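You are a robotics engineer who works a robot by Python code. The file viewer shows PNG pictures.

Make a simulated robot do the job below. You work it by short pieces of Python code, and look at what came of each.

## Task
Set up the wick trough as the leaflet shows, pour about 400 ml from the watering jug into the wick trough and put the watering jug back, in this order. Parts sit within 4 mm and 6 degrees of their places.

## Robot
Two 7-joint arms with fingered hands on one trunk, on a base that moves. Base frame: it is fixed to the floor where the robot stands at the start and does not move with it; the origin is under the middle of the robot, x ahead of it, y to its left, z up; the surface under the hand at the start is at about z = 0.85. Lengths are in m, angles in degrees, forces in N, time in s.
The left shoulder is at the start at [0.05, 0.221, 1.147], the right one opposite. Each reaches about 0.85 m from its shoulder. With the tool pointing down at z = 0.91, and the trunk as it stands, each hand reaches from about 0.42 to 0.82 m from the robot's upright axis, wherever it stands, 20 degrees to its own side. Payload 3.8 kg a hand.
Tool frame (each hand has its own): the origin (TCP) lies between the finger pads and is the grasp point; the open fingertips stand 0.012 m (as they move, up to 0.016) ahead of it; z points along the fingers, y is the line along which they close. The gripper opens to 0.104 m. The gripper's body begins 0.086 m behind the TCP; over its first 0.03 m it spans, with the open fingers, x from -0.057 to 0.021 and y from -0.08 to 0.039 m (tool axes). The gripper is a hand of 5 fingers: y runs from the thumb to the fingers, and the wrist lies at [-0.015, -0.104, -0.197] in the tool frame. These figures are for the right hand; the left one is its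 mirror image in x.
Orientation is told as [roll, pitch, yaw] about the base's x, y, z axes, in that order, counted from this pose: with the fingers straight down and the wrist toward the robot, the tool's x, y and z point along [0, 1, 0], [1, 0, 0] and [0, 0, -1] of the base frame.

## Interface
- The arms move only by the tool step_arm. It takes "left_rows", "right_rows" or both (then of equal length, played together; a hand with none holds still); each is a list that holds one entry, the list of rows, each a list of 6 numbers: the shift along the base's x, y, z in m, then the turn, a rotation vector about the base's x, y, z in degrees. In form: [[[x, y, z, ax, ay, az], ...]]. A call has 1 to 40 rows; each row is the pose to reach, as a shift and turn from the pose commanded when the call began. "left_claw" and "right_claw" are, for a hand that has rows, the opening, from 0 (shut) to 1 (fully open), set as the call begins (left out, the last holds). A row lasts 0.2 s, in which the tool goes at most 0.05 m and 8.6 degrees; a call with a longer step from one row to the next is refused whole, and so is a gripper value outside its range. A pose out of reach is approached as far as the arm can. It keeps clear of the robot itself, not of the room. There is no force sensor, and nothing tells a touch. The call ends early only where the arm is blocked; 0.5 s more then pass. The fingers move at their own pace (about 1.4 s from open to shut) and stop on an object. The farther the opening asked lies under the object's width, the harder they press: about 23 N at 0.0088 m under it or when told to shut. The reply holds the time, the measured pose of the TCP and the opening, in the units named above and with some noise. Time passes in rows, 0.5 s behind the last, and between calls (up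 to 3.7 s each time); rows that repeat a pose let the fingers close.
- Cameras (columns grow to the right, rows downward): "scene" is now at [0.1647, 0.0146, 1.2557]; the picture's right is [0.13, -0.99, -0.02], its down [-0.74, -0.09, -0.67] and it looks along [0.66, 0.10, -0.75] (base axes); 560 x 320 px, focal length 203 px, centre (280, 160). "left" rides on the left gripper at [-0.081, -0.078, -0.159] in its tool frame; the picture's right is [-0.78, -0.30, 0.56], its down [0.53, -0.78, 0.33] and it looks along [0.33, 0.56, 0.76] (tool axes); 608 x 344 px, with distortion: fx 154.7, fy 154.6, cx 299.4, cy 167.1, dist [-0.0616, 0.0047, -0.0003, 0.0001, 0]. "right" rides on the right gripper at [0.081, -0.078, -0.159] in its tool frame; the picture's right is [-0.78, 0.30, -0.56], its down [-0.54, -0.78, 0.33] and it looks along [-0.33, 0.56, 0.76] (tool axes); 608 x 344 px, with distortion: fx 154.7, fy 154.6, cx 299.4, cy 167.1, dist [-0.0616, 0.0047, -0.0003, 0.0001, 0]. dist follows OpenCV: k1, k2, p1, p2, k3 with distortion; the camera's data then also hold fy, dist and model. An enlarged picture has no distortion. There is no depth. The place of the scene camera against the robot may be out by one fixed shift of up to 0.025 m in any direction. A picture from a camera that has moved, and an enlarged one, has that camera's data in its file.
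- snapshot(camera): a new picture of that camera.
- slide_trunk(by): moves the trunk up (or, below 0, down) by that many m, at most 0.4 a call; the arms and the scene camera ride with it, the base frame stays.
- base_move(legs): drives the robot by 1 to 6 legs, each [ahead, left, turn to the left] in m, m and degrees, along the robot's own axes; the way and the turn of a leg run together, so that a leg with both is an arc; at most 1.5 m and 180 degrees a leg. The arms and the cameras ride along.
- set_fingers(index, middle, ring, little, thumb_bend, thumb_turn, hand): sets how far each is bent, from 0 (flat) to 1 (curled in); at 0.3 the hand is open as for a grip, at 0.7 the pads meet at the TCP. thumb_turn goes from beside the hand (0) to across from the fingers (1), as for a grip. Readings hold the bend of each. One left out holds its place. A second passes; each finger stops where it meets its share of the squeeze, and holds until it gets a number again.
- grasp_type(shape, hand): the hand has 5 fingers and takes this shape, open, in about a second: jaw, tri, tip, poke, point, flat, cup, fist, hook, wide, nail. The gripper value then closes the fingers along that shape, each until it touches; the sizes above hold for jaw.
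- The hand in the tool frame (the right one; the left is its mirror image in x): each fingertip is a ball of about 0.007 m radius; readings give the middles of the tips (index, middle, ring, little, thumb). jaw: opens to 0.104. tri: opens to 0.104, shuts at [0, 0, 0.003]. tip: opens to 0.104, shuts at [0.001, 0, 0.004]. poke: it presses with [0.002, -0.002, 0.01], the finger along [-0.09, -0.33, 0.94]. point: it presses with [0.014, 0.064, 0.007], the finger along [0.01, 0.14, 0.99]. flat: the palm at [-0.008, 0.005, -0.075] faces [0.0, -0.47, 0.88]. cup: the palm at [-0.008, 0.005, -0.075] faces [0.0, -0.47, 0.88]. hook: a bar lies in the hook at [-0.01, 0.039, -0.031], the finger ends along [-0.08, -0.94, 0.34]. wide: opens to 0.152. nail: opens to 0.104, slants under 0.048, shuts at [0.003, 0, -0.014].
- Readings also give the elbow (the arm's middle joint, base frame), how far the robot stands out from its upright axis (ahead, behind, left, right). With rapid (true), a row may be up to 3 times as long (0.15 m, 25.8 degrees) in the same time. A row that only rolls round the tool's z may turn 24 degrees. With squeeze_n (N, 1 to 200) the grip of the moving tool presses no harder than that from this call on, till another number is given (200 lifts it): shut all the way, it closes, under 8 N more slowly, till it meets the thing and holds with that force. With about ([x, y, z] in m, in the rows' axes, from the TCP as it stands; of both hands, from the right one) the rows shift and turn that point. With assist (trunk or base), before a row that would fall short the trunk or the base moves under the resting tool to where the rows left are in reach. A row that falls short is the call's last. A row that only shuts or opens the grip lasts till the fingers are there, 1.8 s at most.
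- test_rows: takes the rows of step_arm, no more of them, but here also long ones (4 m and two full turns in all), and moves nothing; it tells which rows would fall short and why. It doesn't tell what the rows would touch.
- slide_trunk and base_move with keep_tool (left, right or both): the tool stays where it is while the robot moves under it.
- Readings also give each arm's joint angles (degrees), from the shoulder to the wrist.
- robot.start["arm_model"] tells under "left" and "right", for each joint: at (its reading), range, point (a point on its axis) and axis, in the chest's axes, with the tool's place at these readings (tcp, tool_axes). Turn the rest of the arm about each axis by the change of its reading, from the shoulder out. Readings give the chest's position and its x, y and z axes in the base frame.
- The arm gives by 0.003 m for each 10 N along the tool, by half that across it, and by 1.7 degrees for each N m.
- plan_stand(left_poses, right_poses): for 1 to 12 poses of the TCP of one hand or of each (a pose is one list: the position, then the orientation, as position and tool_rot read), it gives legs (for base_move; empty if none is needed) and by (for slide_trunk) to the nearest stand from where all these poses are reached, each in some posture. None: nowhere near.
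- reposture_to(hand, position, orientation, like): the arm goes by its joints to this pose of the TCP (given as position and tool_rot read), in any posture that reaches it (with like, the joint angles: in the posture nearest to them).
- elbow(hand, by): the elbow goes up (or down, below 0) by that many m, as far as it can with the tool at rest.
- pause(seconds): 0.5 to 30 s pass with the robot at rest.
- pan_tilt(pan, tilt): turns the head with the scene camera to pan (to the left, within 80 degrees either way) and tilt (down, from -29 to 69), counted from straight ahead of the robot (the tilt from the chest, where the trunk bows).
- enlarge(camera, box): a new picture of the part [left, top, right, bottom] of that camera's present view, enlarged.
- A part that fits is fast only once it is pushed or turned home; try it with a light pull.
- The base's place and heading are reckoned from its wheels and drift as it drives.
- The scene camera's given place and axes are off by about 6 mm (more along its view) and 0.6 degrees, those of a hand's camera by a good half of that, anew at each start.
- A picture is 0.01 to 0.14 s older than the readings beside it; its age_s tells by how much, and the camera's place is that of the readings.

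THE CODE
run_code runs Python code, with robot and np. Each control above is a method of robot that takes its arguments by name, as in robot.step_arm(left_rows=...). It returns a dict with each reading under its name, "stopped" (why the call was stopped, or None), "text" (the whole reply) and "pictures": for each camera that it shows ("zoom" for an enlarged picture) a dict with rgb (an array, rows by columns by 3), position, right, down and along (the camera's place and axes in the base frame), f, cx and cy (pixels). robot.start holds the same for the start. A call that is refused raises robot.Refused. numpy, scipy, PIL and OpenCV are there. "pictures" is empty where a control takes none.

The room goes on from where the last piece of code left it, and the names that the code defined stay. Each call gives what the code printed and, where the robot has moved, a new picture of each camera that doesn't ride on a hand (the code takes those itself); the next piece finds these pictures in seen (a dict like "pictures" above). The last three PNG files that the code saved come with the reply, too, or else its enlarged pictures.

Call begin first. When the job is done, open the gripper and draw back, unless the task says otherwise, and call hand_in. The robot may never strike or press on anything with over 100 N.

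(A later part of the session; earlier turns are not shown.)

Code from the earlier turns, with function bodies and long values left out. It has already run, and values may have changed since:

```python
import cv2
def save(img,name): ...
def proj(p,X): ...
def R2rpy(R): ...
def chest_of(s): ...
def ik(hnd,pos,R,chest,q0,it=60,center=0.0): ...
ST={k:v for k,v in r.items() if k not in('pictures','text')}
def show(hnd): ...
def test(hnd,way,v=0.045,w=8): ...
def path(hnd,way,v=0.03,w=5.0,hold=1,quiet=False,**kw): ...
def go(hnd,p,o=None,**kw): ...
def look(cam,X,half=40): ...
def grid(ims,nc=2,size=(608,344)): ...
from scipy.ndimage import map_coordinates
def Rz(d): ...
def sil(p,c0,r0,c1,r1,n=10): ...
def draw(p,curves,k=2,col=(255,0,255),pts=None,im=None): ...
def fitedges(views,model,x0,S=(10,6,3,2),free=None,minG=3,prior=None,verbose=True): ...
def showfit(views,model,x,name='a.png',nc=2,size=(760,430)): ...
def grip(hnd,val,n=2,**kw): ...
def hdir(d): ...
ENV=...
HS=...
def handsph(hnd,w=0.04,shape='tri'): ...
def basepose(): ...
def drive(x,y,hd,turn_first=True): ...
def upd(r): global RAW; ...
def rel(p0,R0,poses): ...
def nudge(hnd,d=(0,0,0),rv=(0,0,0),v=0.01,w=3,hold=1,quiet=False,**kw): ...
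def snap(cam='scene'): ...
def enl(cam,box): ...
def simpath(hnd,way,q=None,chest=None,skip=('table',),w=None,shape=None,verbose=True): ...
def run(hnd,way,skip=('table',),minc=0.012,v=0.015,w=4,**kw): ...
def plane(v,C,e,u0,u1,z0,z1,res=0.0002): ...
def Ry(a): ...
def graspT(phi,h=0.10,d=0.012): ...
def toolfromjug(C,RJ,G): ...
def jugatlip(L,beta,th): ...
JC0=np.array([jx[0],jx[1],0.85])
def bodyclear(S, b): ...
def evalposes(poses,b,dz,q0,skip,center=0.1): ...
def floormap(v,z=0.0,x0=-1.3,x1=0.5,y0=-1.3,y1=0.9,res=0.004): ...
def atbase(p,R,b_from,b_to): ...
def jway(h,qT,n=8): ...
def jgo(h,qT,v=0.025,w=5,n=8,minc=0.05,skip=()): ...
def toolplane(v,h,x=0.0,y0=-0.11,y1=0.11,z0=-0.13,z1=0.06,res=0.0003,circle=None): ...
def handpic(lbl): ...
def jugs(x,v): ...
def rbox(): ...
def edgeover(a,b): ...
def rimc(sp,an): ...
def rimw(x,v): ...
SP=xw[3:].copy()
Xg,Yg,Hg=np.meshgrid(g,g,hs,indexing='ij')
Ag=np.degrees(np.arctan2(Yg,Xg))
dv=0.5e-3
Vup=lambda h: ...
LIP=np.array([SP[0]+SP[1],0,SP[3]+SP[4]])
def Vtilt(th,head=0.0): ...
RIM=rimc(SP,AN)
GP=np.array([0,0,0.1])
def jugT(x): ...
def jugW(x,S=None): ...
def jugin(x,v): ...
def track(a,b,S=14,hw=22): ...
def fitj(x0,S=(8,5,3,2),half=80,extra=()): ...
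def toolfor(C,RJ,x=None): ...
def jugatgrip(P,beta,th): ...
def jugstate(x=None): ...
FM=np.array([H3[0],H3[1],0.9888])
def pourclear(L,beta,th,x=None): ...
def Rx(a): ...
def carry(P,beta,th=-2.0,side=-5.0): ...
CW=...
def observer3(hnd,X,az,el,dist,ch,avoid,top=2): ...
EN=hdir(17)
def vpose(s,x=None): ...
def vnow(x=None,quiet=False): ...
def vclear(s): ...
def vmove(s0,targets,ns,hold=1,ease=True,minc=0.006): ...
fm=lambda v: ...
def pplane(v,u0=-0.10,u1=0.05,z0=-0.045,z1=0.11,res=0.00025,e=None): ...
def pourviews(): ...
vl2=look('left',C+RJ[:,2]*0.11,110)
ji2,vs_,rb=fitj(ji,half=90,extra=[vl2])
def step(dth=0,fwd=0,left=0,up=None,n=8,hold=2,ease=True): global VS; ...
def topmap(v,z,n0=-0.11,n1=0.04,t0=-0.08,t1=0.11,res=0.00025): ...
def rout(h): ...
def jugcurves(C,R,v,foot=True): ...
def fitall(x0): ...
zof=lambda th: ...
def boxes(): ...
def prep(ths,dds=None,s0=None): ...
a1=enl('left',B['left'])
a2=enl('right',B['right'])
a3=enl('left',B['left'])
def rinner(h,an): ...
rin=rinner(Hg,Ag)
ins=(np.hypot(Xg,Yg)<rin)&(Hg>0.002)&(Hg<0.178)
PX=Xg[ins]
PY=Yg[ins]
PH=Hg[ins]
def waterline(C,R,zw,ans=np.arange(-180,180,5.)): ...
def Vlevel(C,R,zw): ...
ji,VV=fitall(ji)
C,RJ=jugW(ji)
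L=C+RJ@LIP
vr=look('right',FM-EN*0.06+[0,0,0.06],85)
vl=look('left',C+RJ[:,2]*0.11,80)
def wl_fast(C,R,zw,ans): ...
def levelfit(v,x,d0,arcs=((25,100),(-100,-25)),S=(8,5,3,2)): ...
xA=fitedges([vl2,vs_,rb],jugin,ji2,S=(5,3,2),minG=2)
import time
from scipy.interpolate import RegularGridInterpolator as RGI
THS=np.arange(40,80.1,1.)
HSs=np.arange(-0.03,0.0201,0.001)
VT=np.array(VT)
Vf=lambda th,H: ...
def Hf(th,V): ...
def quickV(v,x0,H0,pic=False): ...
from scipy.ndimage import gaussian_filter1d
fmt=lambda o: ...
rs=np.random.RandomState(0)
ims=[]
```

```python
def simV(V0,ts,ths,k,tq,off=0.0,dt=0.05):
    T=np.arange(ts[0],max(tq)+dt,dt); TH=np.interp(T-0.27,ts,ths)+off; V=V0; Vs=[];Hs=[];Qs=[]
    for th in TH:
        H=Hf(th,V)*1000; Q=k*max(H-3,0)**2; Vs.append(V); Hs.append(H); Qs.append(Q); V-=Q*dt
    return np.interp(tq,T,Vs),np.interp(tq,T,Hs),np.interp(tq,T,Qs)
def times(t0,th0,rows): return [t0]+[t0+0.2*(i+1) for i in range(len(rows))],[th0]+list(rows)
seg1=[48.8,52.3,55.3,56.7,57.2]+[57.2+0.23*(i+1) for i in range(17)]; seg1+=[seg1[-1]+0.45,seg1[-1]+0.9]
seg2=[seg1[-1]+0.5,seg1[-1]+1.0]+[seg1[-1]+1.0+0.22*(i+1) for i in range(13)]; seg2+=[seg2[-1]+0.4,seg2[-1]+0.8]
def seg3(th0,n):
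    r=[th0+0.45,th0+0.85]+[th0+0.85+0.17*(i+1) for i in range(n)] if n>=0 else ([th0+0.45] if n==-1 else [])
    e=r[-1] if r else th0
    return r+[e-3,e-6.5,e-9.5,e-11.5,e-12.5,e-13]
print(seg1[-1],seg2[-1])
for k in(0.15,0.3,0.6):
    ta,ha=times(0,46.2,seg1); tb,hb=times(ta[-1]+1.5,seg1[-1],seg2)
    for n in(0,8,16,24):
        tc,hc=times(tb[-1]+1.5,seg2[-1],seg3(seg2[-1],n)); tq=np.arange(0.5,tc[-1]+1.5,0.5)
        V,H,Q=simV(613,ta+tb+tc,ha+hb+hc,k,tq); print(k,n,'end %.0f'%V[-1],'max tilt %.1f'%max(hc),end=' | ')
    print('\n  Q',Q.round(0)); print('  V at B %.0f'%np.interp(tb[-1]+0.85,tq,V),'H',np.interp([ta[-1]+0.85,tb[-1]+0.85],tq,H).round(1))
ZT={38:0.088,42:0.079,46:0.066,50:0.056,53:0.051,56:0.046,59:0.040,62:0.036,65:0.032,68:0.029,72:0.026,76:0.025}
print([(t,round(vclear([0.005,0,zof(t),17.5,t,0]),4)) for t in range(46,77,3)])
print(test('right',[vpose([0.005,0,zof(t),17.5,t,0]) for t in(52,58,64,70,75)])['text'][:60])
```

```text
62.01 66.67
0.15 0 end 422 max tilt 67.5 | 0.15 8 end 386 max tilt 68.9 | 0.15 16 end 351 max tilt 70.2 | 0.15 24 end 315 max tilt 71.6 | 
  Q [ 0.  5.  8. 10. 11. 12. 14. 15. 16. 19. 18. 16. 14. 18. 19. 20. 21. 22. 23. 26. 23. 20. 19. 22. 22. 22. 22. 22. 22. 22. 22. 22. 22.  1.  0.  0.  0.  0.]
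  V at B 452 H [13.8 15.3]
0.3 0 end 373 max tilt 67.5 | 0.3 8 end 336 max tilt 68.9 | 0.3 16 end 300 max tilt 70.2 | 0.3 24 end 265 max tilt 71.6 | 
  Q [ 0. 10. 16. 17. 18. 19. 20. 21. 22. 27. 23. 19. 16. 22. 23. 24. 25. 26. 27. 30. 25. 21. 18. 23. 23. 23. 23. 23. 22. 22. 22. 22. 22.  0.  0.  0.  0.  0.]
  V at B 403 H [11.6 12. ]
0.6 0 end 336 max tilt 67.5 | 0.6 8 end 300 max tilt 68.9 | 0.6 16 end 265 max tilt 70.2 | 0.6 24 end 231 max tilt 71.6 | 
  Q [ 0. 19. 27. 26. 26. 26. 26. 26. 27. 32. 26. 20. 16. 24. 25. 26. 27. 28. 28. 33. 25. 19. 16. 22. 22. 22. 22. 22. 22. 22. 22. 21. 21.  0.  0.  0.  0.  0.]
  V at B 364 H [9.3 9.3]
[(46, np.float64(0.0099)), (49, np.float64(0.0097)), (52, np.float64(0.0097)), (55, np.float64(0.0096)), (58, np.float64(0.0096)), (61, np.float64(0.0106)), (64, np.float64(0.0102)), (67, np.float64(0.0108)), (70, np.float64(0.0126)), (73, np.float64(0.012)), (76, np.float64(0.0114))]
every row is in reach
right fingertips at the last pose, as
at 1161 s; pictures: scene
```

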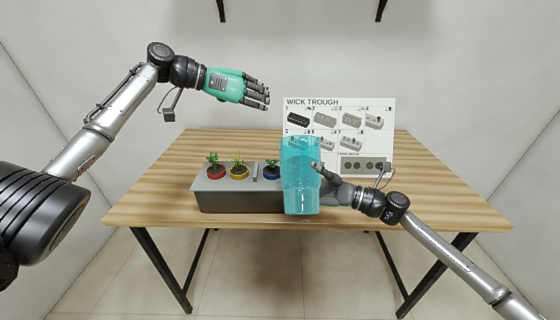

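```python
def rowsfor(s0,ths,dds,dz=0.0):
    ss=[]
    for t,d in zip(ths,dds):
        s=np.array(s0).copy(); s[4]=t; s[2]=zof(t)+dz; s[0]=d; ss.append(s)
    p0,R0=vpose(s0); return rel(p0,R0,[vpose(s) for s in ss]),ss[-1]
upd(robot.pause(seconds=0.5)); ji,VV=fitall(ji); VS=vnow()
VS=vmove(VS,[[0.002,0,zof(46.5),17.5,46.5,0]],[5],hold=4); vnow()
s=snap('left'); u,v=proj(s,FM-EN*0.06+[0,0,0.06])[0]; hw=105; hh=hw*344/608; v=max(v,hh); BL_=[u-hw,v-hh,u+hw,v+hh]
p0_=enl('left',BL_); o0=quickV(p0_,ji,-0.007,pic=True); print(fmt(o0)); V0=613.
off0=o0['th']-VS[4]
seg1=[49.2,53.0,56.0,57.2,57.6]+[57.6+0.22*(i+1) for i in range(16)]; seg1+=[seg1[-1]+0.45,seg1[-1]+0.9]
def seg2f(th0,n):
    r=[th0+0.5,th0+1.0]+[th0+1.0+0.2*(i+1) for i in range(n)]; return r+[r[-1]+0.35,r[-1]+0.7]
KS=np.exp(np.linspace(np.log(0.1),np.log(1.5),11)); LOG=[]
r1_,s1=rowsfor(VS,seg1,[0.002,0.002,0.004,0.006]+[0.007]*(len(seg1)-4))
assert abs(off0)<2 and abs(o0['V']-613)<30
# ---- pour
tA=upd(robot.step_arm(right_rows=[r1_]))['clock']; pA=enl('left',BL_)
ta,ha=times(tA-0.5-0.2*len(seg1),VS[4],seg1); tpA=tA+0.33
try:
    oA=quickV(pA,o0['x'],0.011); offA=float(np.clip(oA['th']-seg1[-1],-3,3))*0.7
    sims=[simV(V0,ta,ha,k,[tpA],offA,0.1) for k in KS]; Vs=np.array([a[0][0] for a in sims])
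    kA=float(np.exp(np.interp(-oA['V'],-Vs,np.log(KS))*0.75+np.log(0.33)*0.25))
    n2=4
    for n in(6,9,12,15,18,21,24):
        tb,hb=times(tA+1.0,seg1[-1],seg2f(seg1[-1],n))
        if simV(V0,ta+tb,ha+hb,kA,[tb[-1]+0.85],offA,0.1)[0][0]>345: n2=n
        else: break
except Exception as e: print('A failed',e); oA=None; n2=10; kA=0.33; offA=0
seg2=seg2f(seg1[-1],n2); r2_,s2=rowsfor(s1,seg2,np.linspace(0.007,0.006,len(seg2)))
tB=upd(robot.step_arm(right_rows=[r2_]))['clock']; pB=enl('left',BL_)
tb,hb=times(tB-0.5-0.2*len(seg2),seg1[-1],seg2); tpB=tB+0.33
try:
    Vp,Hp,_=simV(V0,ta+tb,ha+hb,kA,[tpB],offA,0.1); oB=quickV(pB,oA['x'],Hp[0]/1000)
    offB=0.7*float(np.clip(oB['th']-seg2[-1],-3.5,3.5))+0.3*offA
    Vp=simV(V0,ta+tb,ha+hb,kA,[tpB],offB,0.1)[0][0]; VB=Vp+0.65*float(np.clip(oB['V']-Vp,-60,60))
    HB=Hf(seg2[-1]+offB,VB)*1000; kB=float(np.clip(kA*(max(Hf(seg2[-1]+offB,Vp)*1000-3,2)/max(HB-3,2))**2,0.1,1.5))
    best=None
    for n in range(-2,32,1):
        tc,hc=times(tB+1.05,seg2[-1],seg3(seg2[-1],n)); Ve=simV(VB,[tpB]+tc,[seg2[-1]]+hc,kB,[tc[-1]+0.5],offB,0.1)[0][0]
        best=(n,Ve)
        if Ve<260 or max(hc)>74: break
except Exception as e: print('B failed',e); best=(2,np.nan)
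s3r=seg3(seg2[-1],best[0]); r3_,s3=rowsfor(s2,s3r,[0.006]*(len(s3r)-6)+[0.004,0.002,0.002,0.002,0.002,0.002])
tC=upd(robot.step_arm(right_rows=[r3_]))['clock']; VS=s3
# ---- report
upd(robot.pause(seconds=3)); pC=enl('left',BL_)
print('A',tA,fmt(oA),'k',kA,'off',offA,'n2',n2); print('B',tB,fmt(oB),'pred',Vp,'VB',VB,'k',kB,'off',offB,'final',best,'max tilt',max(s3r),'gap',tC-0.5-0.2*len(s3r)-tB)
oC=quickV(pC,oB['x'],Hf(VS[4]+offB,258),pic=True); print('C',fmt(oC))
save(np.hstack([pplane(p) for p in(pA,pB,pC)]),'a.png')
save(grid([o0['im'],quickV(pA,o0['x'],0.011,pic=True)['im'],quickV(pB,oA['x'],Hp[0]/1000,pic=True)['im'],oC['im']],2,(900,510)),'b.png')
```

```text
t 1166 in hand mm [ -3.5   5.1 -11.4] deg [-23.7 -11.9  -0.6] w 0.0956
lip back 5.0 left 1.0 up 65.3 mm | beta 18.3 tilt 46.2 side 0.3
lip back 5.0 left 1.0 up 65.3 mm | beta 18.3 tilt 46.2 side 0.3
lip back 1.2 left -0.3 up 65.4 mm | beta 17.3 tilt 46.1 side 0.2
th 46.3 H -7.2 (near -7.4 far -7.1) V 611 q 1.5 2.1
A 1177.7 th 62.2 H 8.5 (near 8.4 far 8.6) V 470 q 1.3 1.4 k 0.6504710598071872 off 0.12925710548605876 n2 15
B 1182.8 th 66.9 H 9.8 (near 9.7 far 10.0) V 364 q 1.1 1.4 pred 350.0761365040371 VB 358.9383230234234 k 0.5322955921912356 off 0.1948122181150444 final (17, np.float64(258.4480548320285)) max tilt 70.46000000000001 gap 0.7999999999999545
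C th 57.8 H -17.5 (near -17.5 far -17.5) V 258 q 1.5 1.8
at 1192 s; pictures: scene, a.png, b.png
```

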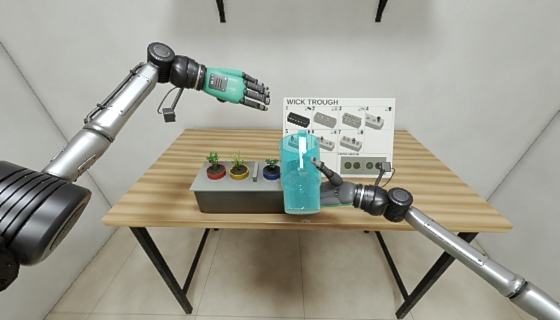

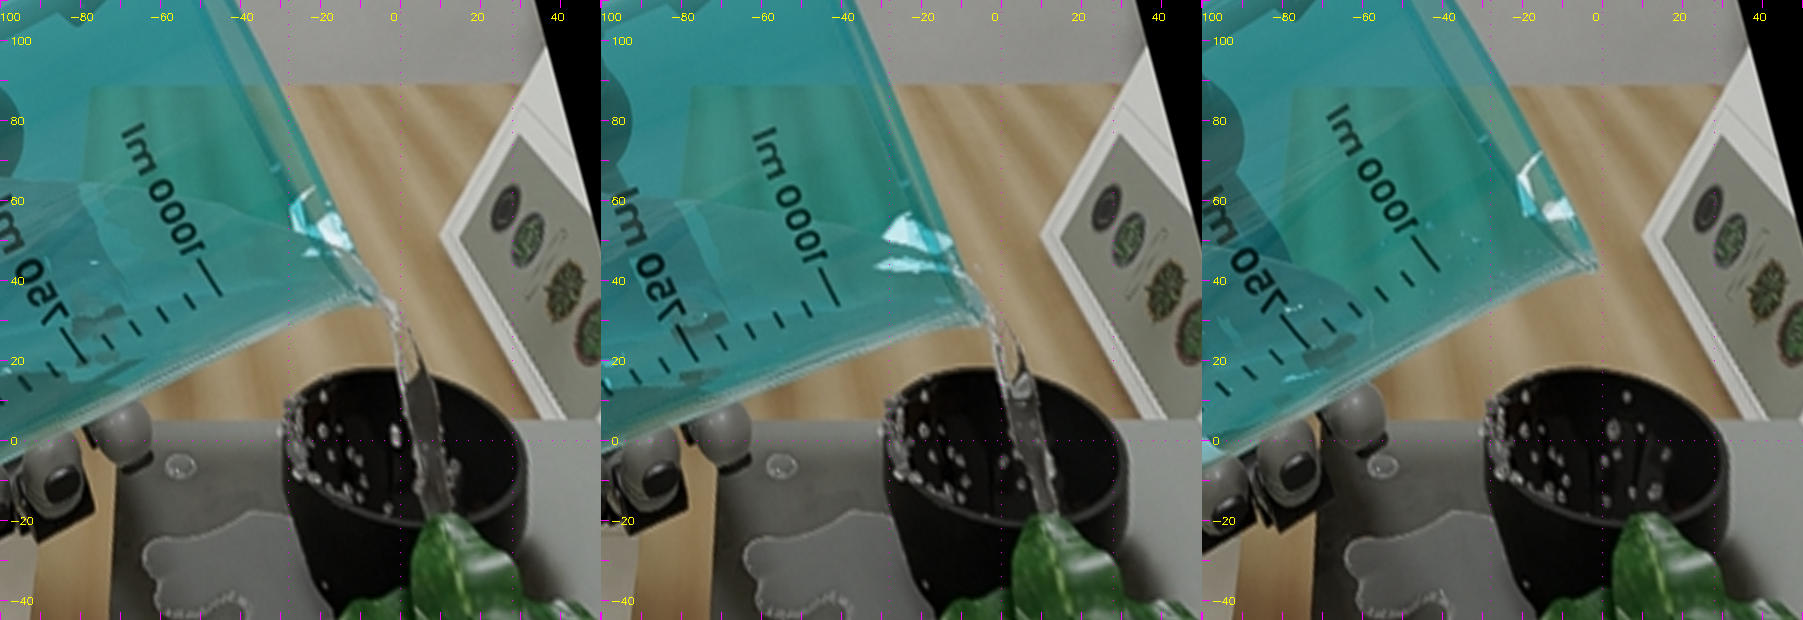

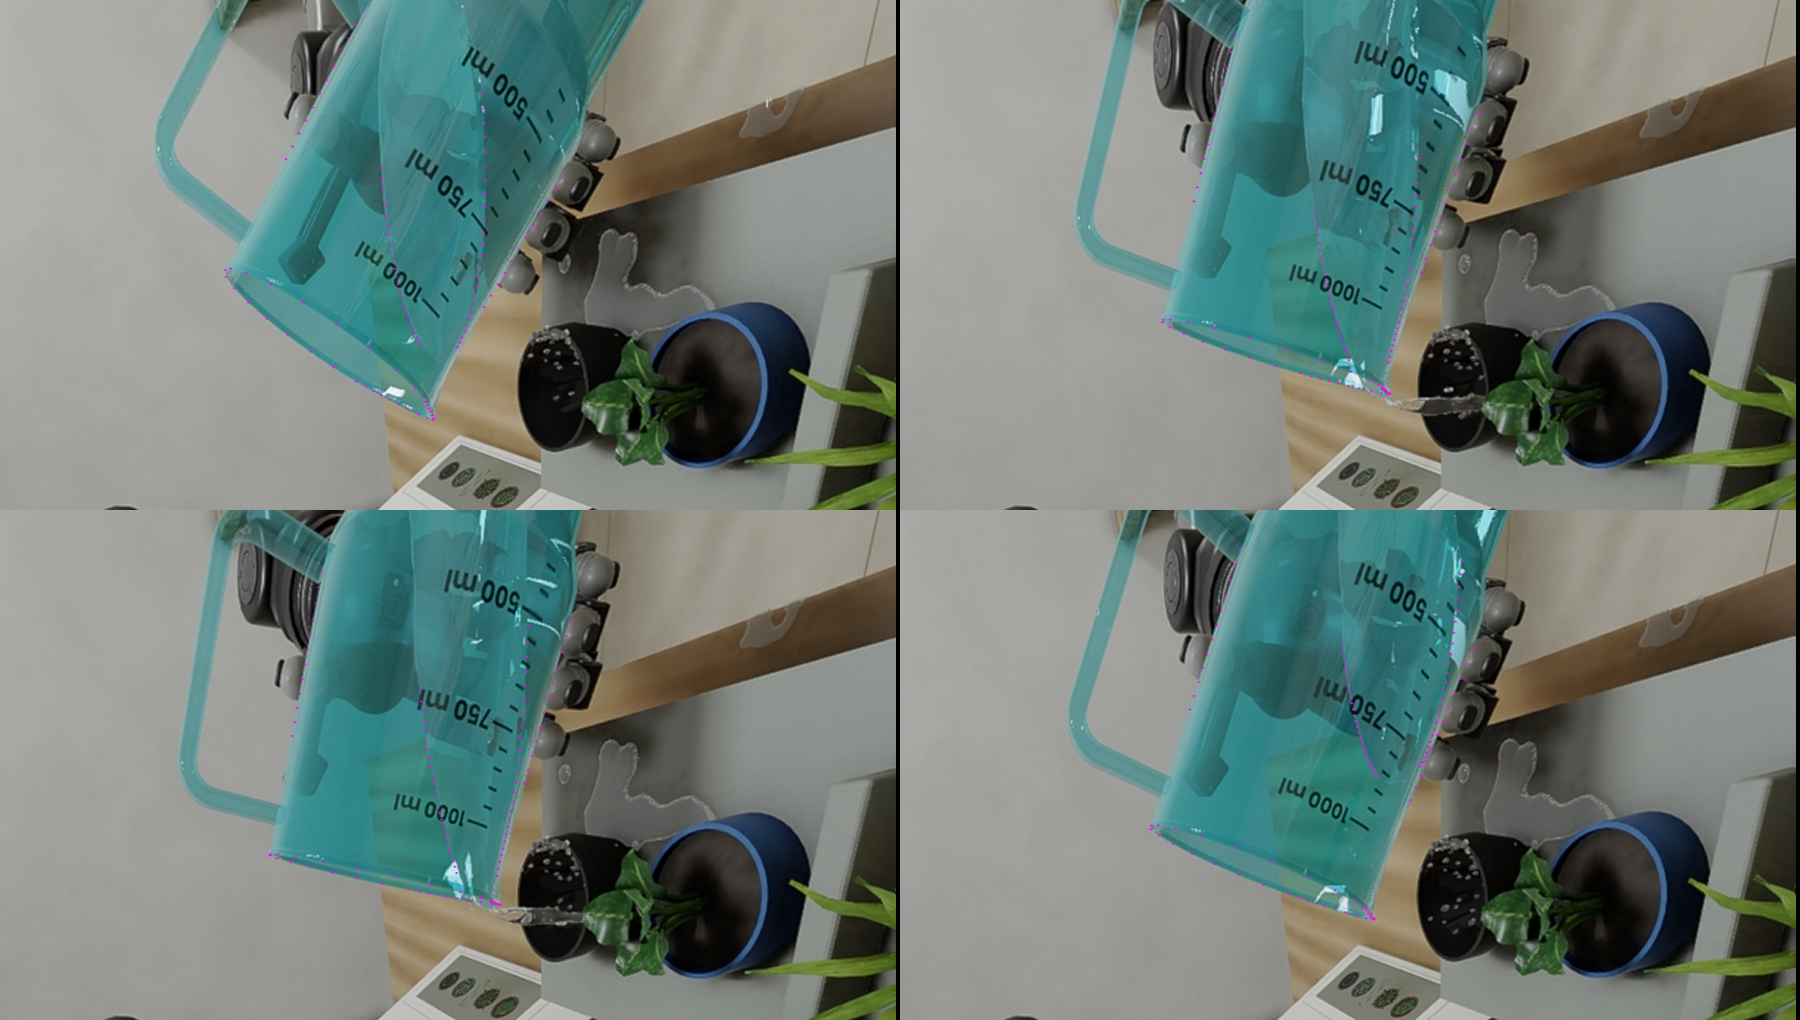

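```python
VS=vmove(VS,[[0.012,0,0.072,17.5,45,0],[0.035,0,0.108,17,34,-1],[0.060,0,0.15,17,17,-3],[0.075,0,0.185,17,-1,-4]],[8,7,8,8],hold=4); show('right')
run('left',[([0.40,-0.03,1.15],[58,0,-112])],skip=(),v=0.012,w=3,minc=0.04)
upd(robot.pause(seconds=3))
ji,VV=fitall(ji); C,RJ=jugW(ji)
vl=look('left',C+RJ[:,2]*0.06,75); vs_=look('scene',C+RJ[:,2]*0.06,50)
zc=(C+RJ[:,2]*0.052)[2]
save(grid([draw(v,jugin(ji,v)) for v in VV],2,(800,453)),'a.png')
save(grid([draw(v,[wl_fast(C,RJ,zc,np.arange(-180,180,10.))]) for v in(vl,vs_)],1,(1216,690)),'b.png')
```

```text
right [0.3269, -0.2427, 1.1028] [112.4, 2.3, 39.91] w 0.0958 q [19.8, 27.3, -11.0, 93.1, 130.7, -54.6, 20.2] elb [0.077, -0.617, 0.971] chest [-0.1805, -0.3441, 1.2157]
[ 0.4  -0.03  1.15] [  58.   -0. -112.] err 0.0001 q [  76.   22.  -35.   55.  104.  -85. -129.] elb [-0.01  0.06  1.15] clear 0.097 yel 14
left [0.3996, -0.0293, 1.1501] [58.4, 0.3, -111.89] w 0.0844 q [76.2, 22.4, -36.1, 55.3, 105.3, -84.2, -129.8] elb [-0.013, 0.064, 1.152] chest [-0.1806, -0.344, 1.216]
clear now 0.096 yel 14
t 1205 in hand mm [ -4.2   3.8 -11.8] deg [-24.7 -12.7  -2.5] w 0.0952
lip back 76.8 left -1.7 up 184.8 mm | beta 15.0 tilt -1.9 side -5.1
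at 1205 s; pictures: scene, a.png, b.png
```

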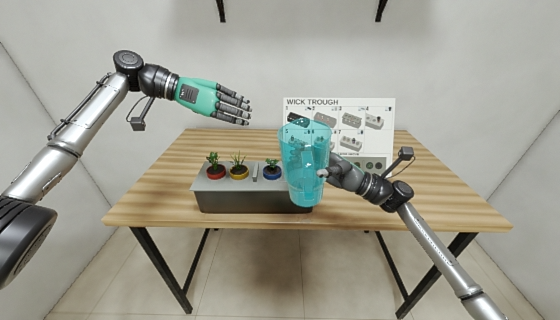

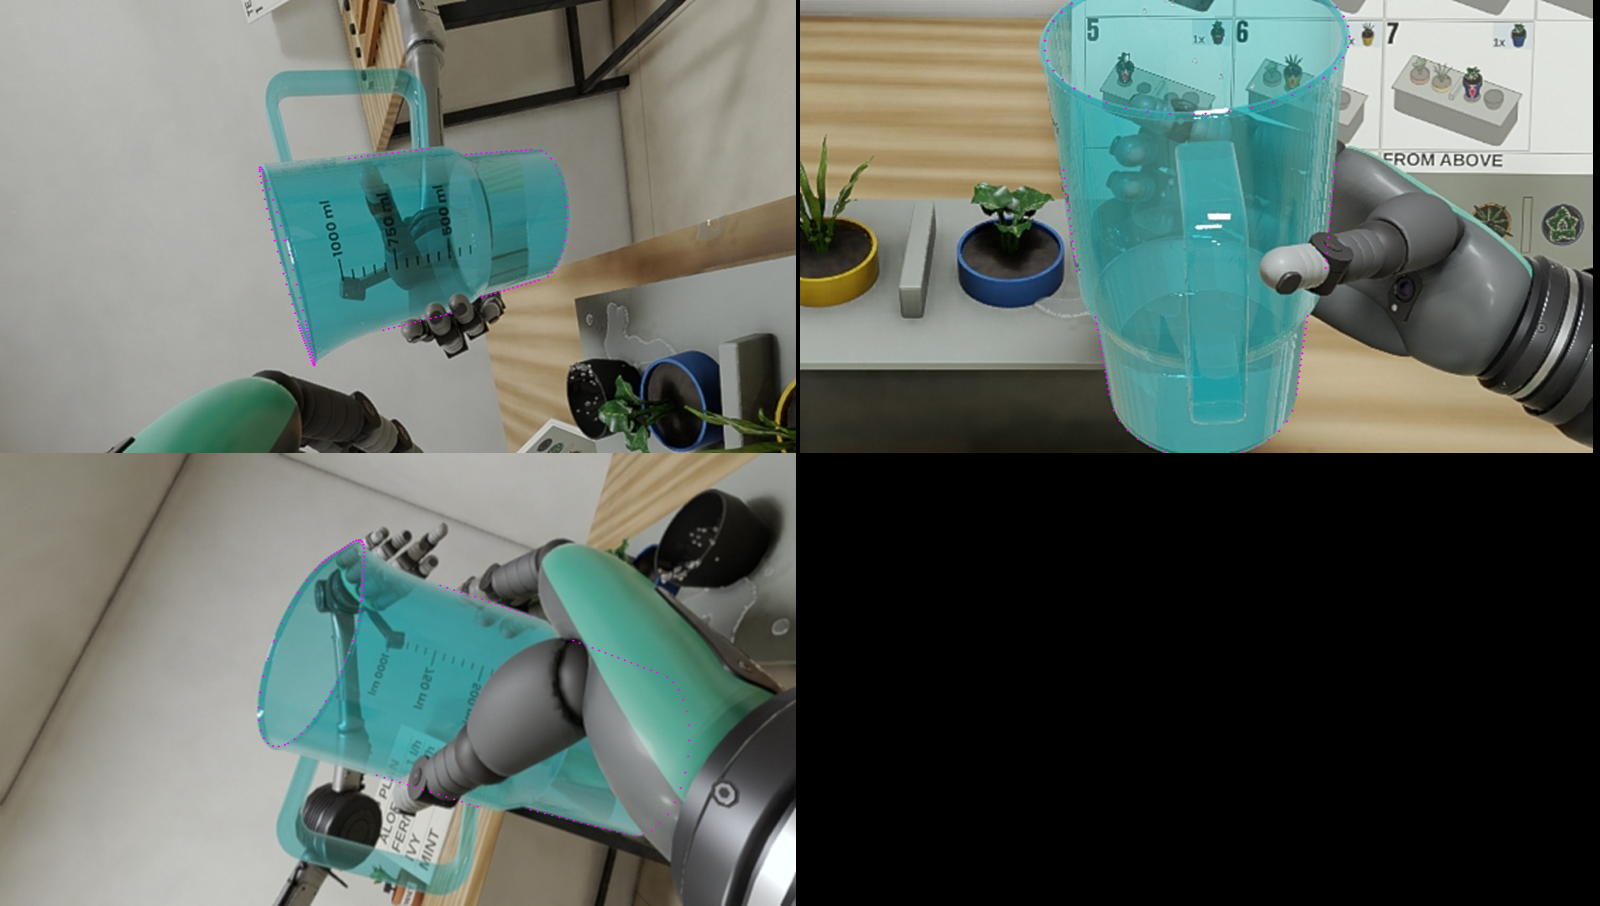

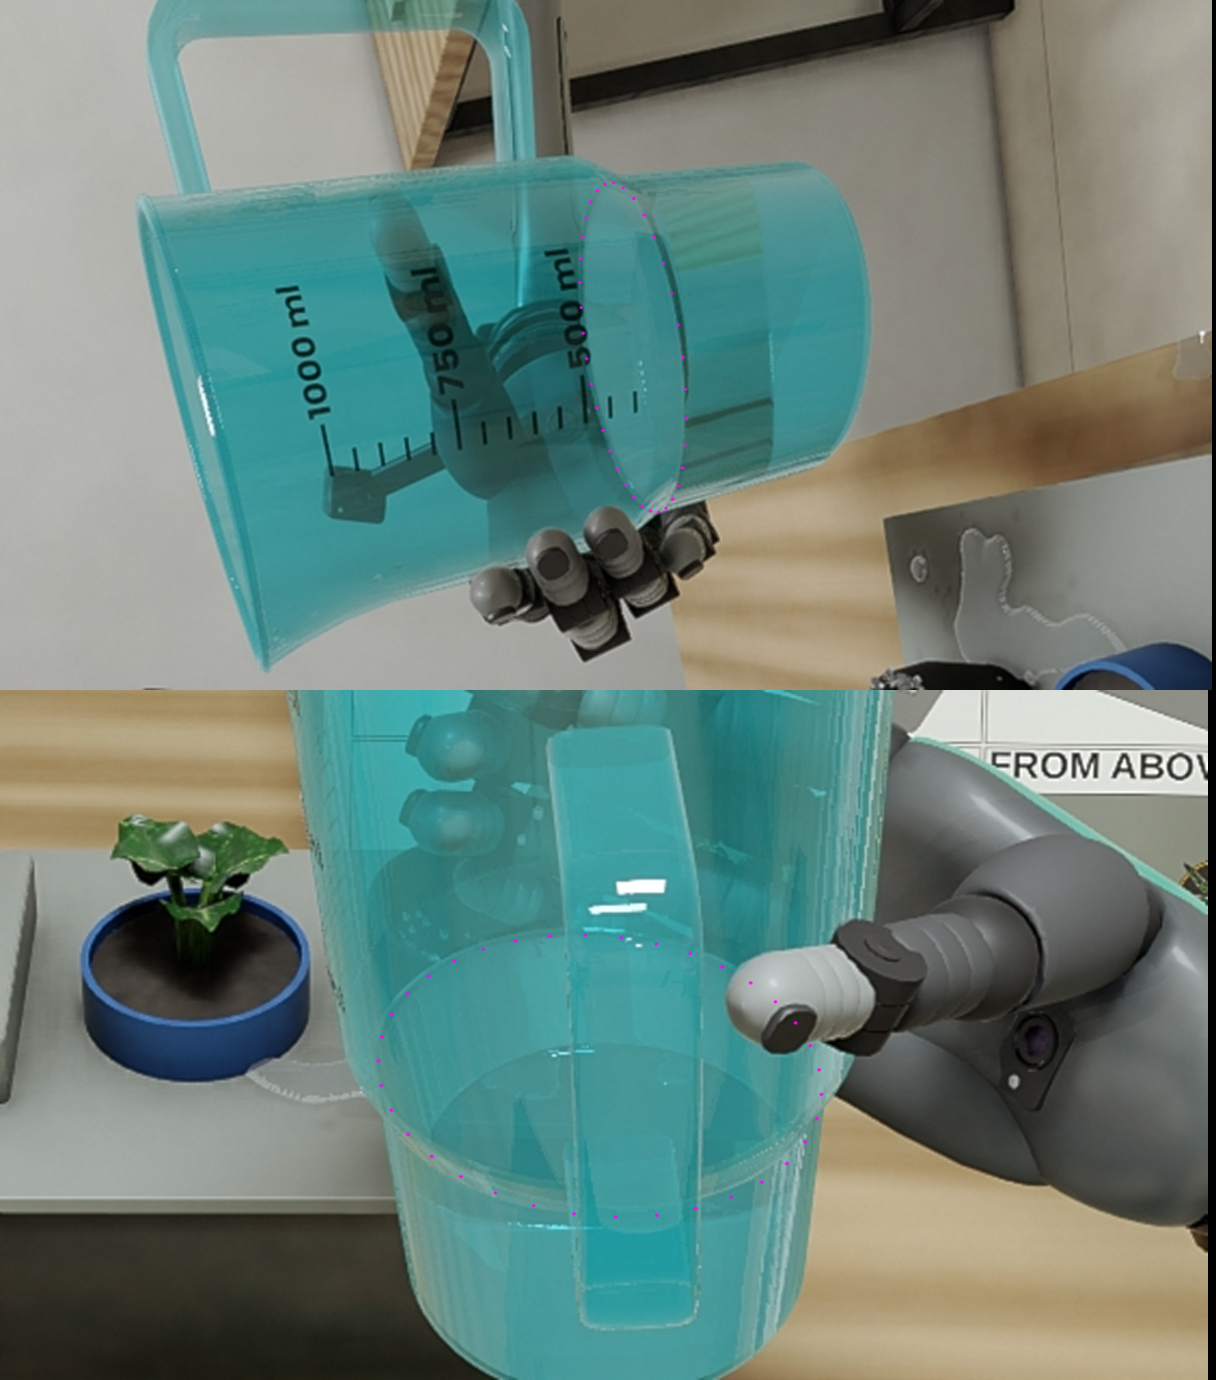

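```python
import inspect
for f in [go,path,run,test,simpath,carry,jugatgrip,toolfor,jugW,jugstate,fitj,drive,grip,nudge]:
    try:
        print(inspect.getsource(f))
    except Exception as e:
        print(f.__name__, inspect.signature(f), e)
print(ji, JC0)
show()
print(jugstate())
```

```text
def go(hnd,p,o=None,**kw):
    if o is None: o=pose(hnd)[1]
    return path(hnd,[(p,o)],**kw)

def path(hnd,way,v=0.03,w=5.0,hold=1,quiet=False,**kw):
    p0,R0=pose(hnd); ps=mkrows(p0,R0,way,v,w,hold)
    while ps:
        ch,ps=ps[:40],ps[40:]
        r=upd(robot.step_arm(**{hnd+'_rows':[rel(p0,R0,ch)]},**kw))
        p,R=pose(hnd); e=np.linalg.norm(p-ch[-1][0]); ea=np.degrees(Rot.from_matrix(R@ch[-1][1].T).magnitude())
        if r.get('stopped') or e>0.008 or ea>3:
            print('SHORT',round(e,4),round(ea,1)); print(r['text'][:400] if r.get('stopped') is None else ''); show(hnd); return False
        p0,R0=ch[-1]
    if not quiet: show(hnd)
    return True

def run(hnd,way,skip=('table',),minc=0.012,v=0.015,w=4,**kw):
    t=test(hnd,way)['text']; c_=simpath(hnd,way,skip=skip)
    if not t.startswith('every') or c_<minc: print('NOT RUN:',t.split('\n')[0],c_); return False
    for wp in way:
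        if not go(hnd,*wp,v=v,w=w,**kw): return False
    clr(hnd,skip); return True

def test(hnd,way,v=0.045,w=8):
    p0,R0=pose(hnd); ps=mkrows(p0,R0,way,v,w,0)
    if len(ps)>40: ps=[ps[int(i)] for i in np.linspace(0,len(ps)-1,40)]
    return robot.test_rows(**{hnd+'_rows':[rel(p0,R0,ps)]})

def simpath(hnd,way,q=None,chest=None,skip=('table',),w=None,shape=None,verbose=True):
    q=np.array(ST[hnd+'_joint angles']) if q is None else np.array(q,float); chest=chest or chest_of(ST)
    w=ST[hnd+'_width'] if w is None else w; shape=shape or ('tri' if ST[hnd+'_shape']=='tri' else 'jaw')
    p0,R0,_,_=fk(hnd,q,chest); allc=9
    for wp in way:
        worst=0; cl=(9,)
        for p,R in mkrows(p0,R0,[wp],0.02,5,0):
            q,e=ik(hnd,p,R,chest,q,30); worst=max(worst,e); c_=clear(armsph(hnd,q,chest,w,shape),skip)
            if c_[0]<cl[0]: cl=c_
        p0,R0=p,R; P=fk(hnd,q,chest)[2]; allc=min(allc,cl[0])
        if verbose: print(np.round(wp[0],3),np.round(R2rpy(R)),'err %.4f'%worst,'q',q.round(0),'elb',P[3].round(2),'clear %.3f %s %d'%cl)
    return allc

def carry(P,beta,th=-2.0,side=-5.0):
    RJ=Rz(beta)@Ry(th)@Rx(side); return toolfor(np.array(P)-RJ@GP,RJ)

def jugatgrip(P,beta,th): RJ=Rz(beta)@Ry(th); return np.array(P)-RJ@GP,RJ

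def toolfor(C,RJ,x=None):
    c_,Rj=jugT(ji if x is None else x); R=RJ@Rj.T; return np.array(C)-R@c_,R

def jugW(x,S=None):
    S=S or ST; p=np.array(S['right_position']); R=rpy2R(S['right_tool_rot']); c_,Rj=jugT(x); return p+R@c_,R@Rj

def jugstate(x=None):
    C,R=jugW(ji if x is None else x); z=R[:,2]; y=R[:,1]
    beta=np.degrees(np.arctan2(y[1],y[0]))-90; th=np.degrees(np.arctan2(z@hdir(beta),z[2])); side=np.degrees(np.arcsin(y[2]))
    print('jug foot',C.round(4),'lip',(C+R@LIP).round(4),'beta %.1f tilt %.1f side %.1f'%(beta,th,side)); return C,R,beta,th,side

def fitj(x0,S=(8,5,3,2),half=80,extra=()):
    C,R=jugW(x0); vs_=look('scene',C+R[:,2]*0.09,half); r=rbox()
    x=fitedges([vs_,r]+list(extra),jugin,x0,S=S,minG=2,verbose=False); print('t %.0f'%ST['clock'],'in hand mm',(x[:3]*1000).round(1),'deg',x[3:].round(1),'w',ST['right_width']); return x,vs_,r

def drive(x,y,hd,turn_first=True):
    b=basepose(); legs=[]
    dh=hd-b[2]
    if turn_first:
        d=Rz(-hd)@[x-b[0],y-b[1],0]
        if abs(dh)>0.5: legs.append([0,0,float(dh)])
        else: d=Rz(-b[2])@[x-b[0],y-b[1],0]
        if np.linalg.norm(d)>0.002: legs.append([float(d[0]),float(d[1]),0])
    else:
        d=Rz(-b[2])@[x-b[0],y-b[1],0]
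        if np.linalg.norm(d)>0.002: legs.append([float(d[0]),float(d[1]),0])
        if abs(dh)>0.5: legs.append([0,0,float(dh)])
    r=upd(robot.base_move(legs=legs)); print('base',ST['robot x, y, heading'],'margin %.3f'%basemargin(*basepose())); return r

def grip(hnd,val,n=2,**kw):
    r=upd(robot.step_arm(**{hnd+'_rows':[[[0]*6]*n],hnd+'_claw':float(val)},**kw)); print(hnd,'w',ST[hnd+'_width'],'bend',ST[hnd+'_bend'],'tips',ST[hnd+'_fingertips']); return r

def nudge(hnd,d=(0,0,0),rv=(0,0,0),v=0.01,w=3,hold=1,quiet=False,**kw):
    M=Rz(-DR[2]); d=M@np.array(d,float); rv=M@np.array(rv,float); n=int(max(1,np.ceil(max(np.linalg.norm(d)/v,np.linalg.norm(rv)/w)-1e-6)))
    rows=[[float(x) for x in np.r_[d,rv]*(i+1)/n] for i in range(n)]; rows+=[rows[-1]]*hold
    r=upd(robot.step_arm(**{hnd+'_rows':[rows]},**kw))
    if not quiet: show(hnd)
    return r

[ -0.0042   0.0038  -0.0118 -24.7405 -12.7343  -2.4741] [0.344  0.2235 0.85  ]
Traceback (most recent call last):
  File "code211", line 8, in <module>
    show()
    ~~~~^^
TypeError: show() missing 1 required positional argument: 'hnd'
at 1205 s; pictures: none, as the robot has not moved
```

```python
show('right'); show('left'); jugstate()
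print(ST.keys())
print(ENV)
```

```text
right [0.3266, -0.243, 1.1026] [112.4, 2.3, 39.91] w 0.0952 q [19.7, 27.3, -11.0, 93.2, 130.8, -54.6, 20.2] elb [0.077, -0.617, 0.971] chest [-0.1805, -0.3441, 1.216]
left [0.3999, -0.0293, 1.1498] [58.3, 0.2, -111.79] w 0.0844 q [76.3, 22.3, -36.1, 55.2, 105.2, -84.3, -129.7] elb [-0.013, 0.064, 1.152] chest [-0.1805, -0.3441, 1.216]
jug foot [ 0.3259 -0.2477  0.9962] lip [ 0.377  -0.2177  1.1736] beta 15.0 tilt -1.9 side -5.1
dict_keys(['stopped', 'clock', 'left_position', 'left_tool_rot', 'left_width', 'left_shape', 'left_bend', 'left_fingertips', 'left_joint angles', 'left_elbow', 'right_position', 'right_tool_rot', 'right_width', 'right_shape', 'right_bend', 'right_fingertips', 'right_joint angles', 'right_elbow', 'trunk travel left (down, up)', 'robot x, y, heading', 'stands out', 'chest position', 'chest axes', 'head pan, tilt'])
{'table': <function <lambda> at 0x7f6f895e1300>, 'wall': <function <lambda> at 0x7f6f895e1940>, 'shelf': <function <lambda> at 0x7f6f895e18a0>, 'bracket': <function <lambda> at 0x7f6f895e0b80>, 'leaf': <function <lambda> at 0x7f6f895e1a80>, 'stand': <function <lambda> at 0x7f6f895e1080>, 'trough': <function <lambda> at 0x7f6f895e07c0>, 'lid': <function sd_box.<locals>.f at 0x7f6f895e2700>, 'handle': <function sd_box.<locals>.f at 0x7f6f895e39c0>, 'funnel': <function sd_cyl.<locals>.f at 0x7f6f895e3a60>, 'red': <function sd_cyl.<locals>.f at 0x7f6f89605da0>, 'yel': <function sd_cyl.<locals>.f at 0x7f6f895e19e0>, 'blue': <function sd_cyl.<locals>.f at 0x7f6f895dc2c0>}
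at 1205 s; pictures: none, as the robot has not moved
```

```python
way=[([0.385,0.02,1.21],[35,-7,-75]),([0.38,0.04,1.23],[25,-10,-60]),([0.276,0.025,1.26],[0,-10,-30])]
print(test('left',way)['text'][:300]); simpath('left',way,skip=())
C,R=jugW(ji); print(C,R)
print(GP,LIP)
```

```text
every row is in reach
left fingertips at the last pose, as now bent (base frame): [[0.306, 0.0, 1.265], [0.315, 0.014, 1.265], [0.322, 0.029, 1.269], [0.327, 0.044, 1.283], [0.224, 0.053, 1.248]]
[0.385 0.02  1.21 ] [ 35.  -7. -75.] err 0.0001 q [ 86.  29. -43.  63.  93. -79. -78.] elb [-0.03  0.09  1.2 ] clear 0.099 yel 14
[0.38 0.04 1.23] [ 25. -10. -60.] err 0.0001 q [ 91.  28. -44.  59.  90. -80. -61.] elb [-0.02  0.09  1.22] clear 0.160 red 11
[0.276 0.025 1.26 ] [  0. -10. -30.] err 0.0002 q [ 90.  42. -42.  82.  91. -88. -13.] elb [-0.08  0.13  1.22] clear 0.177 red 11
[ 0.3259 -0.2477  0.9962] [[ 0.9645 -0.2585 -0.0541]
 [ 0.2621  0.962   0.0766]
 [ 0.0323 -0.0881  0.9956]]
[0.  0.  0.1] [0.0629 0.     0.1762]
at 1205 s; pictures: scene
```

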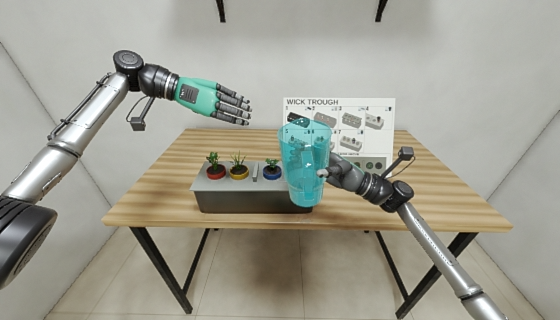

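```python
path('left',way,v=0.025,w=6)
x,vs_,r=fitj(ji); showfit([vs_,r],jugin,x); jugstate(x)
for beta in (-79.5,-70,-60,-90):
  for th,side in ((0,0),(-2,-5)):
    RJ=Rz(beta)@Ry(th)@Rx(side); p,R=toolfor(JC0,RJ)
    S=handsph('right',0.098,'jaw'); W=p+S[:,:3]@R.T
    d={k:(f(W)-S[:,3]) for k,f in ENV.items()}
    print(beta,th,side,p.round(3),np.round(R2rpy(R),1),'wrist',(p+R@[-0.015,-0.104,-0.197]).round(3),{k:(round(v.min(),3),int(v.argmin())) for k,v in d.items() if v.min()<0.06})
print(HS)
```

```text
left [0.2754, 0.0253, 1.2613] [-0.3, -10.3, -30.09] w 0.0844 q [89.6, 42.0, -42.9, 82.4, 91.4, -87.0, -13.0] elb [-0.08, 0.13, 1.218] chest [-0.1806, -0.3441, 1.2164]
t 1209 in hand mm [ -4.9   4.5 -11.4] deg [-25.  -12.7  -1.9] w 0.0951
jug foot [ 0.3256 -0.2476  0.9968] lip [ 0.3761 -0.2164  1.1743] beta 15.6 tilt -1.9 side -5.3
-79.5 0 0 [0.34  0.217 0.956] [117.8   1.9 -54.5] wrist [0.141 0.208 0.855] {'table': (np.float64(-0.007), 2), 'trough': (np.float64(0.035), 16), 'lid': (np.float64(0.034), 16)}
-79.5 -2 -5 [0.348 0.223 0.956] [112.4   2.1 -54.8] wrist [0.142 0.209 0.872] {'table': (np.float64(0.001), 2), 'trough': (np.float64(0.037), 16), 'lid': (np.float64(0.036), 16)}
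-70 0 0 [0.341 0.217 0.956] [117.8   1.9 -45. ] wrist [0.147 0.174 0.855] {'table': (np.float64(-0.008), 2), 'trough': (np.float64(0.033), 16), 'lid': (np.float64(0.032), 16)}
-70 -2 -5 [0.349 0.223 0.956] [112.4   2.1 -45.3] wrist [0.148 0.175 0.872] {'table': (np.float64(0.001), 2), 'trough': (np.float64(0.036), 16), 'lid': (np.float64(0.036), 16)}
-60 0 0 [0.342 0.216 0.956] [117.8   1.9 -35. ] wrist [0.158 0.141 0.855] {'table': (np.float64(-0.011), 2), 'trough': (np.float64(0.032), 7), 'lid': (np.float64(0.032), 16)}
-60 -2 -5 [0.348 0.224 0.956] [112.4   2.1 -35.3] wrist [0.159 0.142 0.872] {'table': (np.float64(-0.001), 2), 'trough': (np.float64(0.036), 7), 'lid': (np.float64(0.037), 16)}
-90 0 0 [0.339 0.218 0.956] [117.8   1.9 -65. ] wrist [0.142 0.245 0.855] {'table': (np.float64(-0.009), 2), 'trough': (np.float64(0.039), 16), 'lid': (np.float64(0.039), 16)}
-90 -2 -5 [0.348 0.222 0.956] [112.4   2.1 -65.3] wrist [0.143 0.246 0.872] {'table': (np.float64(-0.0), 2), 'trough': (np.float64(0.04), 16), 'lid': (np.float64(0.039), 16)}
[[-0.015 -0.104 -0.197  0.052]
 [-0.015 -0.075 -0.168  0.045]
 [-0.015 -0.05  -0.143  0.043]
 [-0.015 -0.025 -0.118  0.036]
 [-0.033  0.    -0.095  0.024]
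 [ 0.     0.    -0.095  0.022]
 [-0.035  0.025 -0.075  0.02 ]
 [ 0.003  0.025 -0.075  0.02 ]
 [ 0.    -0.045 -0.08   0.02 ]
 [ 0.086 -0.085 -0.168  0.03 ]
 [ 0.045 -0.08  -0.168  0.016]]
at 1209 s; pictures: scene, a.png
```

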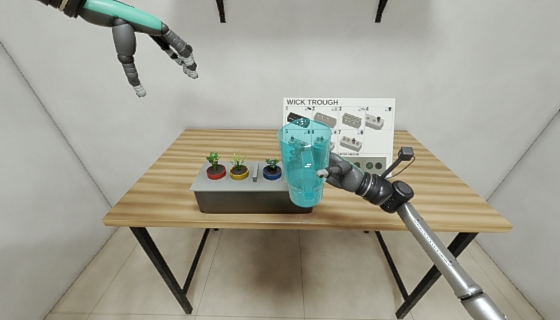

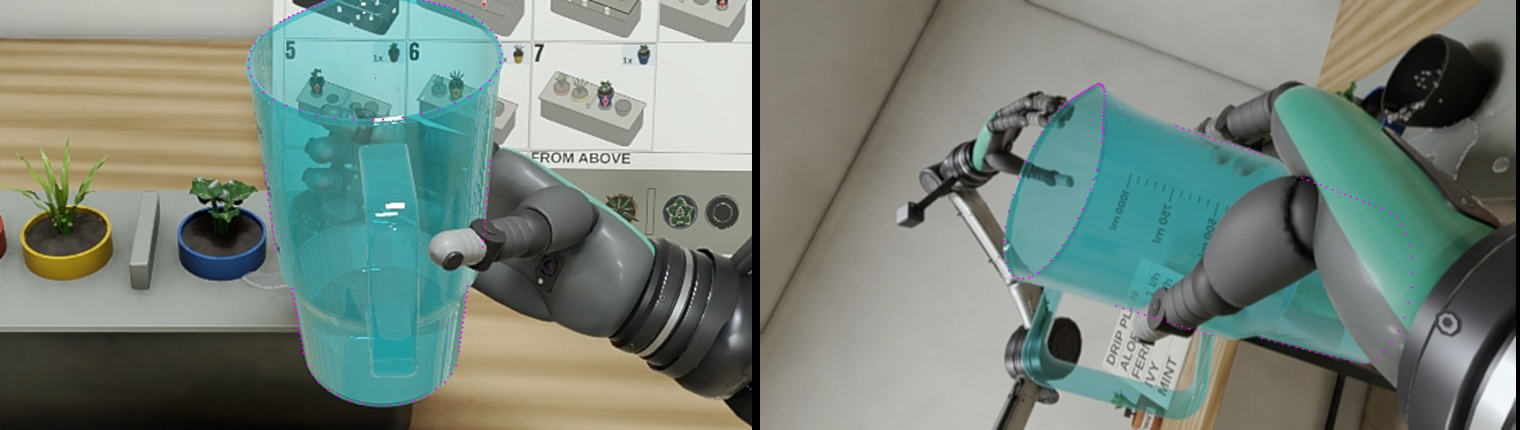

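```python
ji=x
print([ (j['range']) for j in robot.start['arm_model']['right']['joints']] if 'joints' in robot.start['arm_model']['right'] else robot.start['arm_model']['right'])
print(CW); print(ST['trunk travel left (down, up)'], ST['stands out'])
def chestat(x,y,hd,dz=0):
    b=basepose(); c,A=chest_of(ST); M=Rz(hd-b[2]); return (np.array([x,y,dz])+M@(np.array(c)-[b[0],b[1],0]), M@A)
print(chest_of(ST))
```

```text
{'at': [-0.03, 139.44, 40.52, 101.39, -59.37, 70.0, -139.39], 'range': [[-66.0, 170.0], [-23.0, 147.0], [-147.0, 147.0], [2.0, 144.0], [-164.0, 164.0], [-115.0, 115.0], [-172.0, 172.0]], 'point': [[0.0397, -0.1521, 0.0002], [0.0397, -0.2211, 0.0002], [0.0397, -0.2781, 0.0668], [0.0623, -0.3964, 0.2346], [0.145, -0.3481, 0.2868], [0.3112, -0.2116, 0.3456], [0.3501, -0.2115, 0.3068]], 'axis': [[0.0, -1.0, 0.0], [-1.0, 0.0, 0.0004], [0.0003, -0.6503, 0.7597], [-0.6495, 0.5775, 0.4946], [0.7454, 0.6122, 0.2639], [-0.4603, 0.759, -0.4605], [0.708, 0.0009, -0.7062]], 'slides': [False, False, False, False, False, False, False], 'tcp': [0.4423, -0.1964, 0.165], 'tool_axes': [[-0.0009, 1.0, 0.0004], [0.9901, 0.0009, 0.1404], [0.1404, 0.0005, -0.9901]]}
[([0.338, 0.224, 1.08], -80), ([0.25, 0.22, 1.09], -68), ([0.21, 0.27, 1.09], -40), ([0.165, 0.3, 1.09], -15), ([0.125, 0.305, 1.09], 10), ([0.085, 0.3, 1.09], 30), ([0.05, 0.28, 1.09], 50)]
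[-0.289, 0.167] [0.626, 0.375, 0.48, 0.419]
(array([-0.1806, -0.3441,  1.2164]), array([[ 0.9241, -0.3758,  0.0697],
       [ 0.3747,  0.9267,  0.0282],
       [-0.0752,  0.0001,  0.9972]]))
at 1209 s; pictures: none, as the robot has not moved
```

```python
def footpose(C,beta,th,side):
    # jug pose with its lowest foot point on the table, such that after righting about that point the foot centre is C
    RJ=Rz(beta)@Ry(th)@Rx(side); z=RJ[:,2]; hz=np.array([z[0],z[1],0.]); 
    if np.linalg.norm(hz)<1e-6: return np.array(C,float),RJ
    u=hz/np.linalg.norm(hz); piv=np.array(C)+u*0.0407
    dwn=-(np.array([0,0,1.])-z*z[2]); dwn/=np.linalg.norm(dwn)
    return piv-dwn*0.0407,RJ
for dz in (0,-0.07):
  ch=chestat(-0.28,-0.072,55,dz)
  q0,e=ik('right',*carry([0.05,0.28,1.09],50),ch,ST['right_joint angles']); print('dz',dz,'q0',q0.round(0),e)
  way=[carry(P,b) for P,b in CW[::-1][1:]]
  C,RJ=footpose(JC0,-79.5,-1,-9); p,R=toolfor(C,RJ)
  way+=[(p+[0,0,0.05],R),(p,R),(p-hdir(18)*0.06+[0,0,0.003],R),(p-hdir(18)*0.115+[0,0,0.005],R)]
  simpath('right',way,q=q0,chest=ch,w=0.098,shape='jaw',skip=())
```

```text
dz 0 q0 [ 18.  26. -13.  96. 130. -53.  20.] 6.237135661162342e-06
[0.092 0.298 1.096] [113.   2.  54.] err 0.0001 q [ 12.  24. -10. 103. 123. -33.  18.] elb [ 0.05 -0.19  0.95] clear 0.064 lid 0
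[0.131 0.301 1.096] [113.   2.  34.] err 0.0001 q [  6.  22. -10. 110. 115. -12.  18.] elb [ 0.03 -0.21  0.94] clear 0.080 lid 0
[0.169 0.294 1.096] [113.   2.   9.] err 0.0002 q [  5.  22. -17. 115. 111.  19.  11.] elb [ 0.02 -0.21  0.94] clear 0.108 lid 0
[0.211 0.262 1.096] [113.   2. -16.] err 0.0001 q [  4.  12. -17. 114. 100.  40.   4.] elb [-0.02 -0.19  0.93] clear 0.140 lid 6
[0.247 0.213 1.096] [113.   2. -44.] err 0.0001 q [  8.   1. -16. 108.  84.  61.   1.] elb [-0.05 -0.14  0.92] clear 0.096 lid 28
[0.334 0.218 1.086] [113.   2. -56.] err 0.0001 q [21.  1. -9. 88. 82. 67.  6.] elb [-0.01 -0.08  0.94] clear 0.070 red 28
[0.356 0.222 1.012] [109.   5. -56.] err 0.0001 q [23.  2. -9. 76. 82. 68. 16.] elb [-0.01 -0.08  0.95] clear 0.038 lid 28
[0.356 0.222 0.962] [109.   5. -56.] err 0.0001 q [ 24.   2. -10.  66.  80.  70.  26.] elb [-0.   -0.08  0.95] clear 0.013 table 2
[0.299 0.203 0.965] [109.   5. -56.] err 0.0001 q [ 14.  -0. -12.  79.  78.  73.  21.] elb [-0.04 -0.11  0.93] clear 0.015 table 2
[0.247 0.186 0.967] [109.   5. -56.] err 0.0001 q [  6.  -2. -16.  88.  76.  76.  18.] elb [-0.07 -0.13  0.92] clear 0.031 table 4
dz -0.07 q0 [ 23.  30. -14. 103. 128. -47.  31.] 0.0001272929706456878
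[0.092 0.298 1.096] [113.   2.  54.] err 0.0001 q [ 18.  32. -13. 110. 118. -25.  34.] elb [ 0.09 -0.19  0.91] clear 0.064 lid 0
[0.131 0.301 1.096] [113.   2.  34.] err 0.0001 q [ 22.  51. -30. 117. 115.  12.  42.] elb [ 0.15 -0.23  0.96] clear 0.080 lid 0
[0.169 0.294 1.096] [113.   2.   9.] err 0.0002 q [ 28.  51. -40. 122. 131.  45.  18.] elb [ 0.15 -0.22  0.97] clear 0.108 lid 0
[0.211 0.262 1.096] [113.   2. -16.] err 0.0001 q [ 27.  42. -41. 121. 127.  69.   5.] elb [ 0.13 -0.19  0.94] clear 0.140 lid 6
[0.247 0.213 1.096] [113.   2. -44.] err 0.0001 q [ 30.  32. -40. 115. 115.  92.  -5.] elb [ 0.11 -0.15  0.92] clear 0.096 lid 28
[0.334 0.218 1.086] [113.   2. -56.] err 0.0001 q [ 37.  29. -37.  96. 114.  92.  -1.] elb [ 0.12 -0.11  0.93] clear 0.070 red 28
[0.356 0.222 1.012] [109.   5. -56.] err 0.0001 q [ 35.  27. -37.  87. 116.  90.   8.] elb [ 0.1  -0.12  0.92] clear 0.038 lid 28
[0.356 0.222 0.962] [109.   5. -56.] err 0.0002 q [ 33.  25. -39.  80. 113.  89.  16.] elb [ 0.09 -0.11  0.92] clear 0.013 table 2
[0.299 0.203 0.965] [109.   5. -56.] err 0.0002 q [ 27.  26. -41.  91. 111.  96.  11.] elb [ 0.08 -0.14  0.9 ] clear 0.015 table 2
[0.247 0.186 0.967] [109.   5. -56.] err 0.0001 q [ 23.  25. -44. 100. 107. 102.   8.] elb [ 0.07 -0.15  0.89] clear 0.031 table 4
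at 1209 s; pictures: none, as the robot has not moved
```

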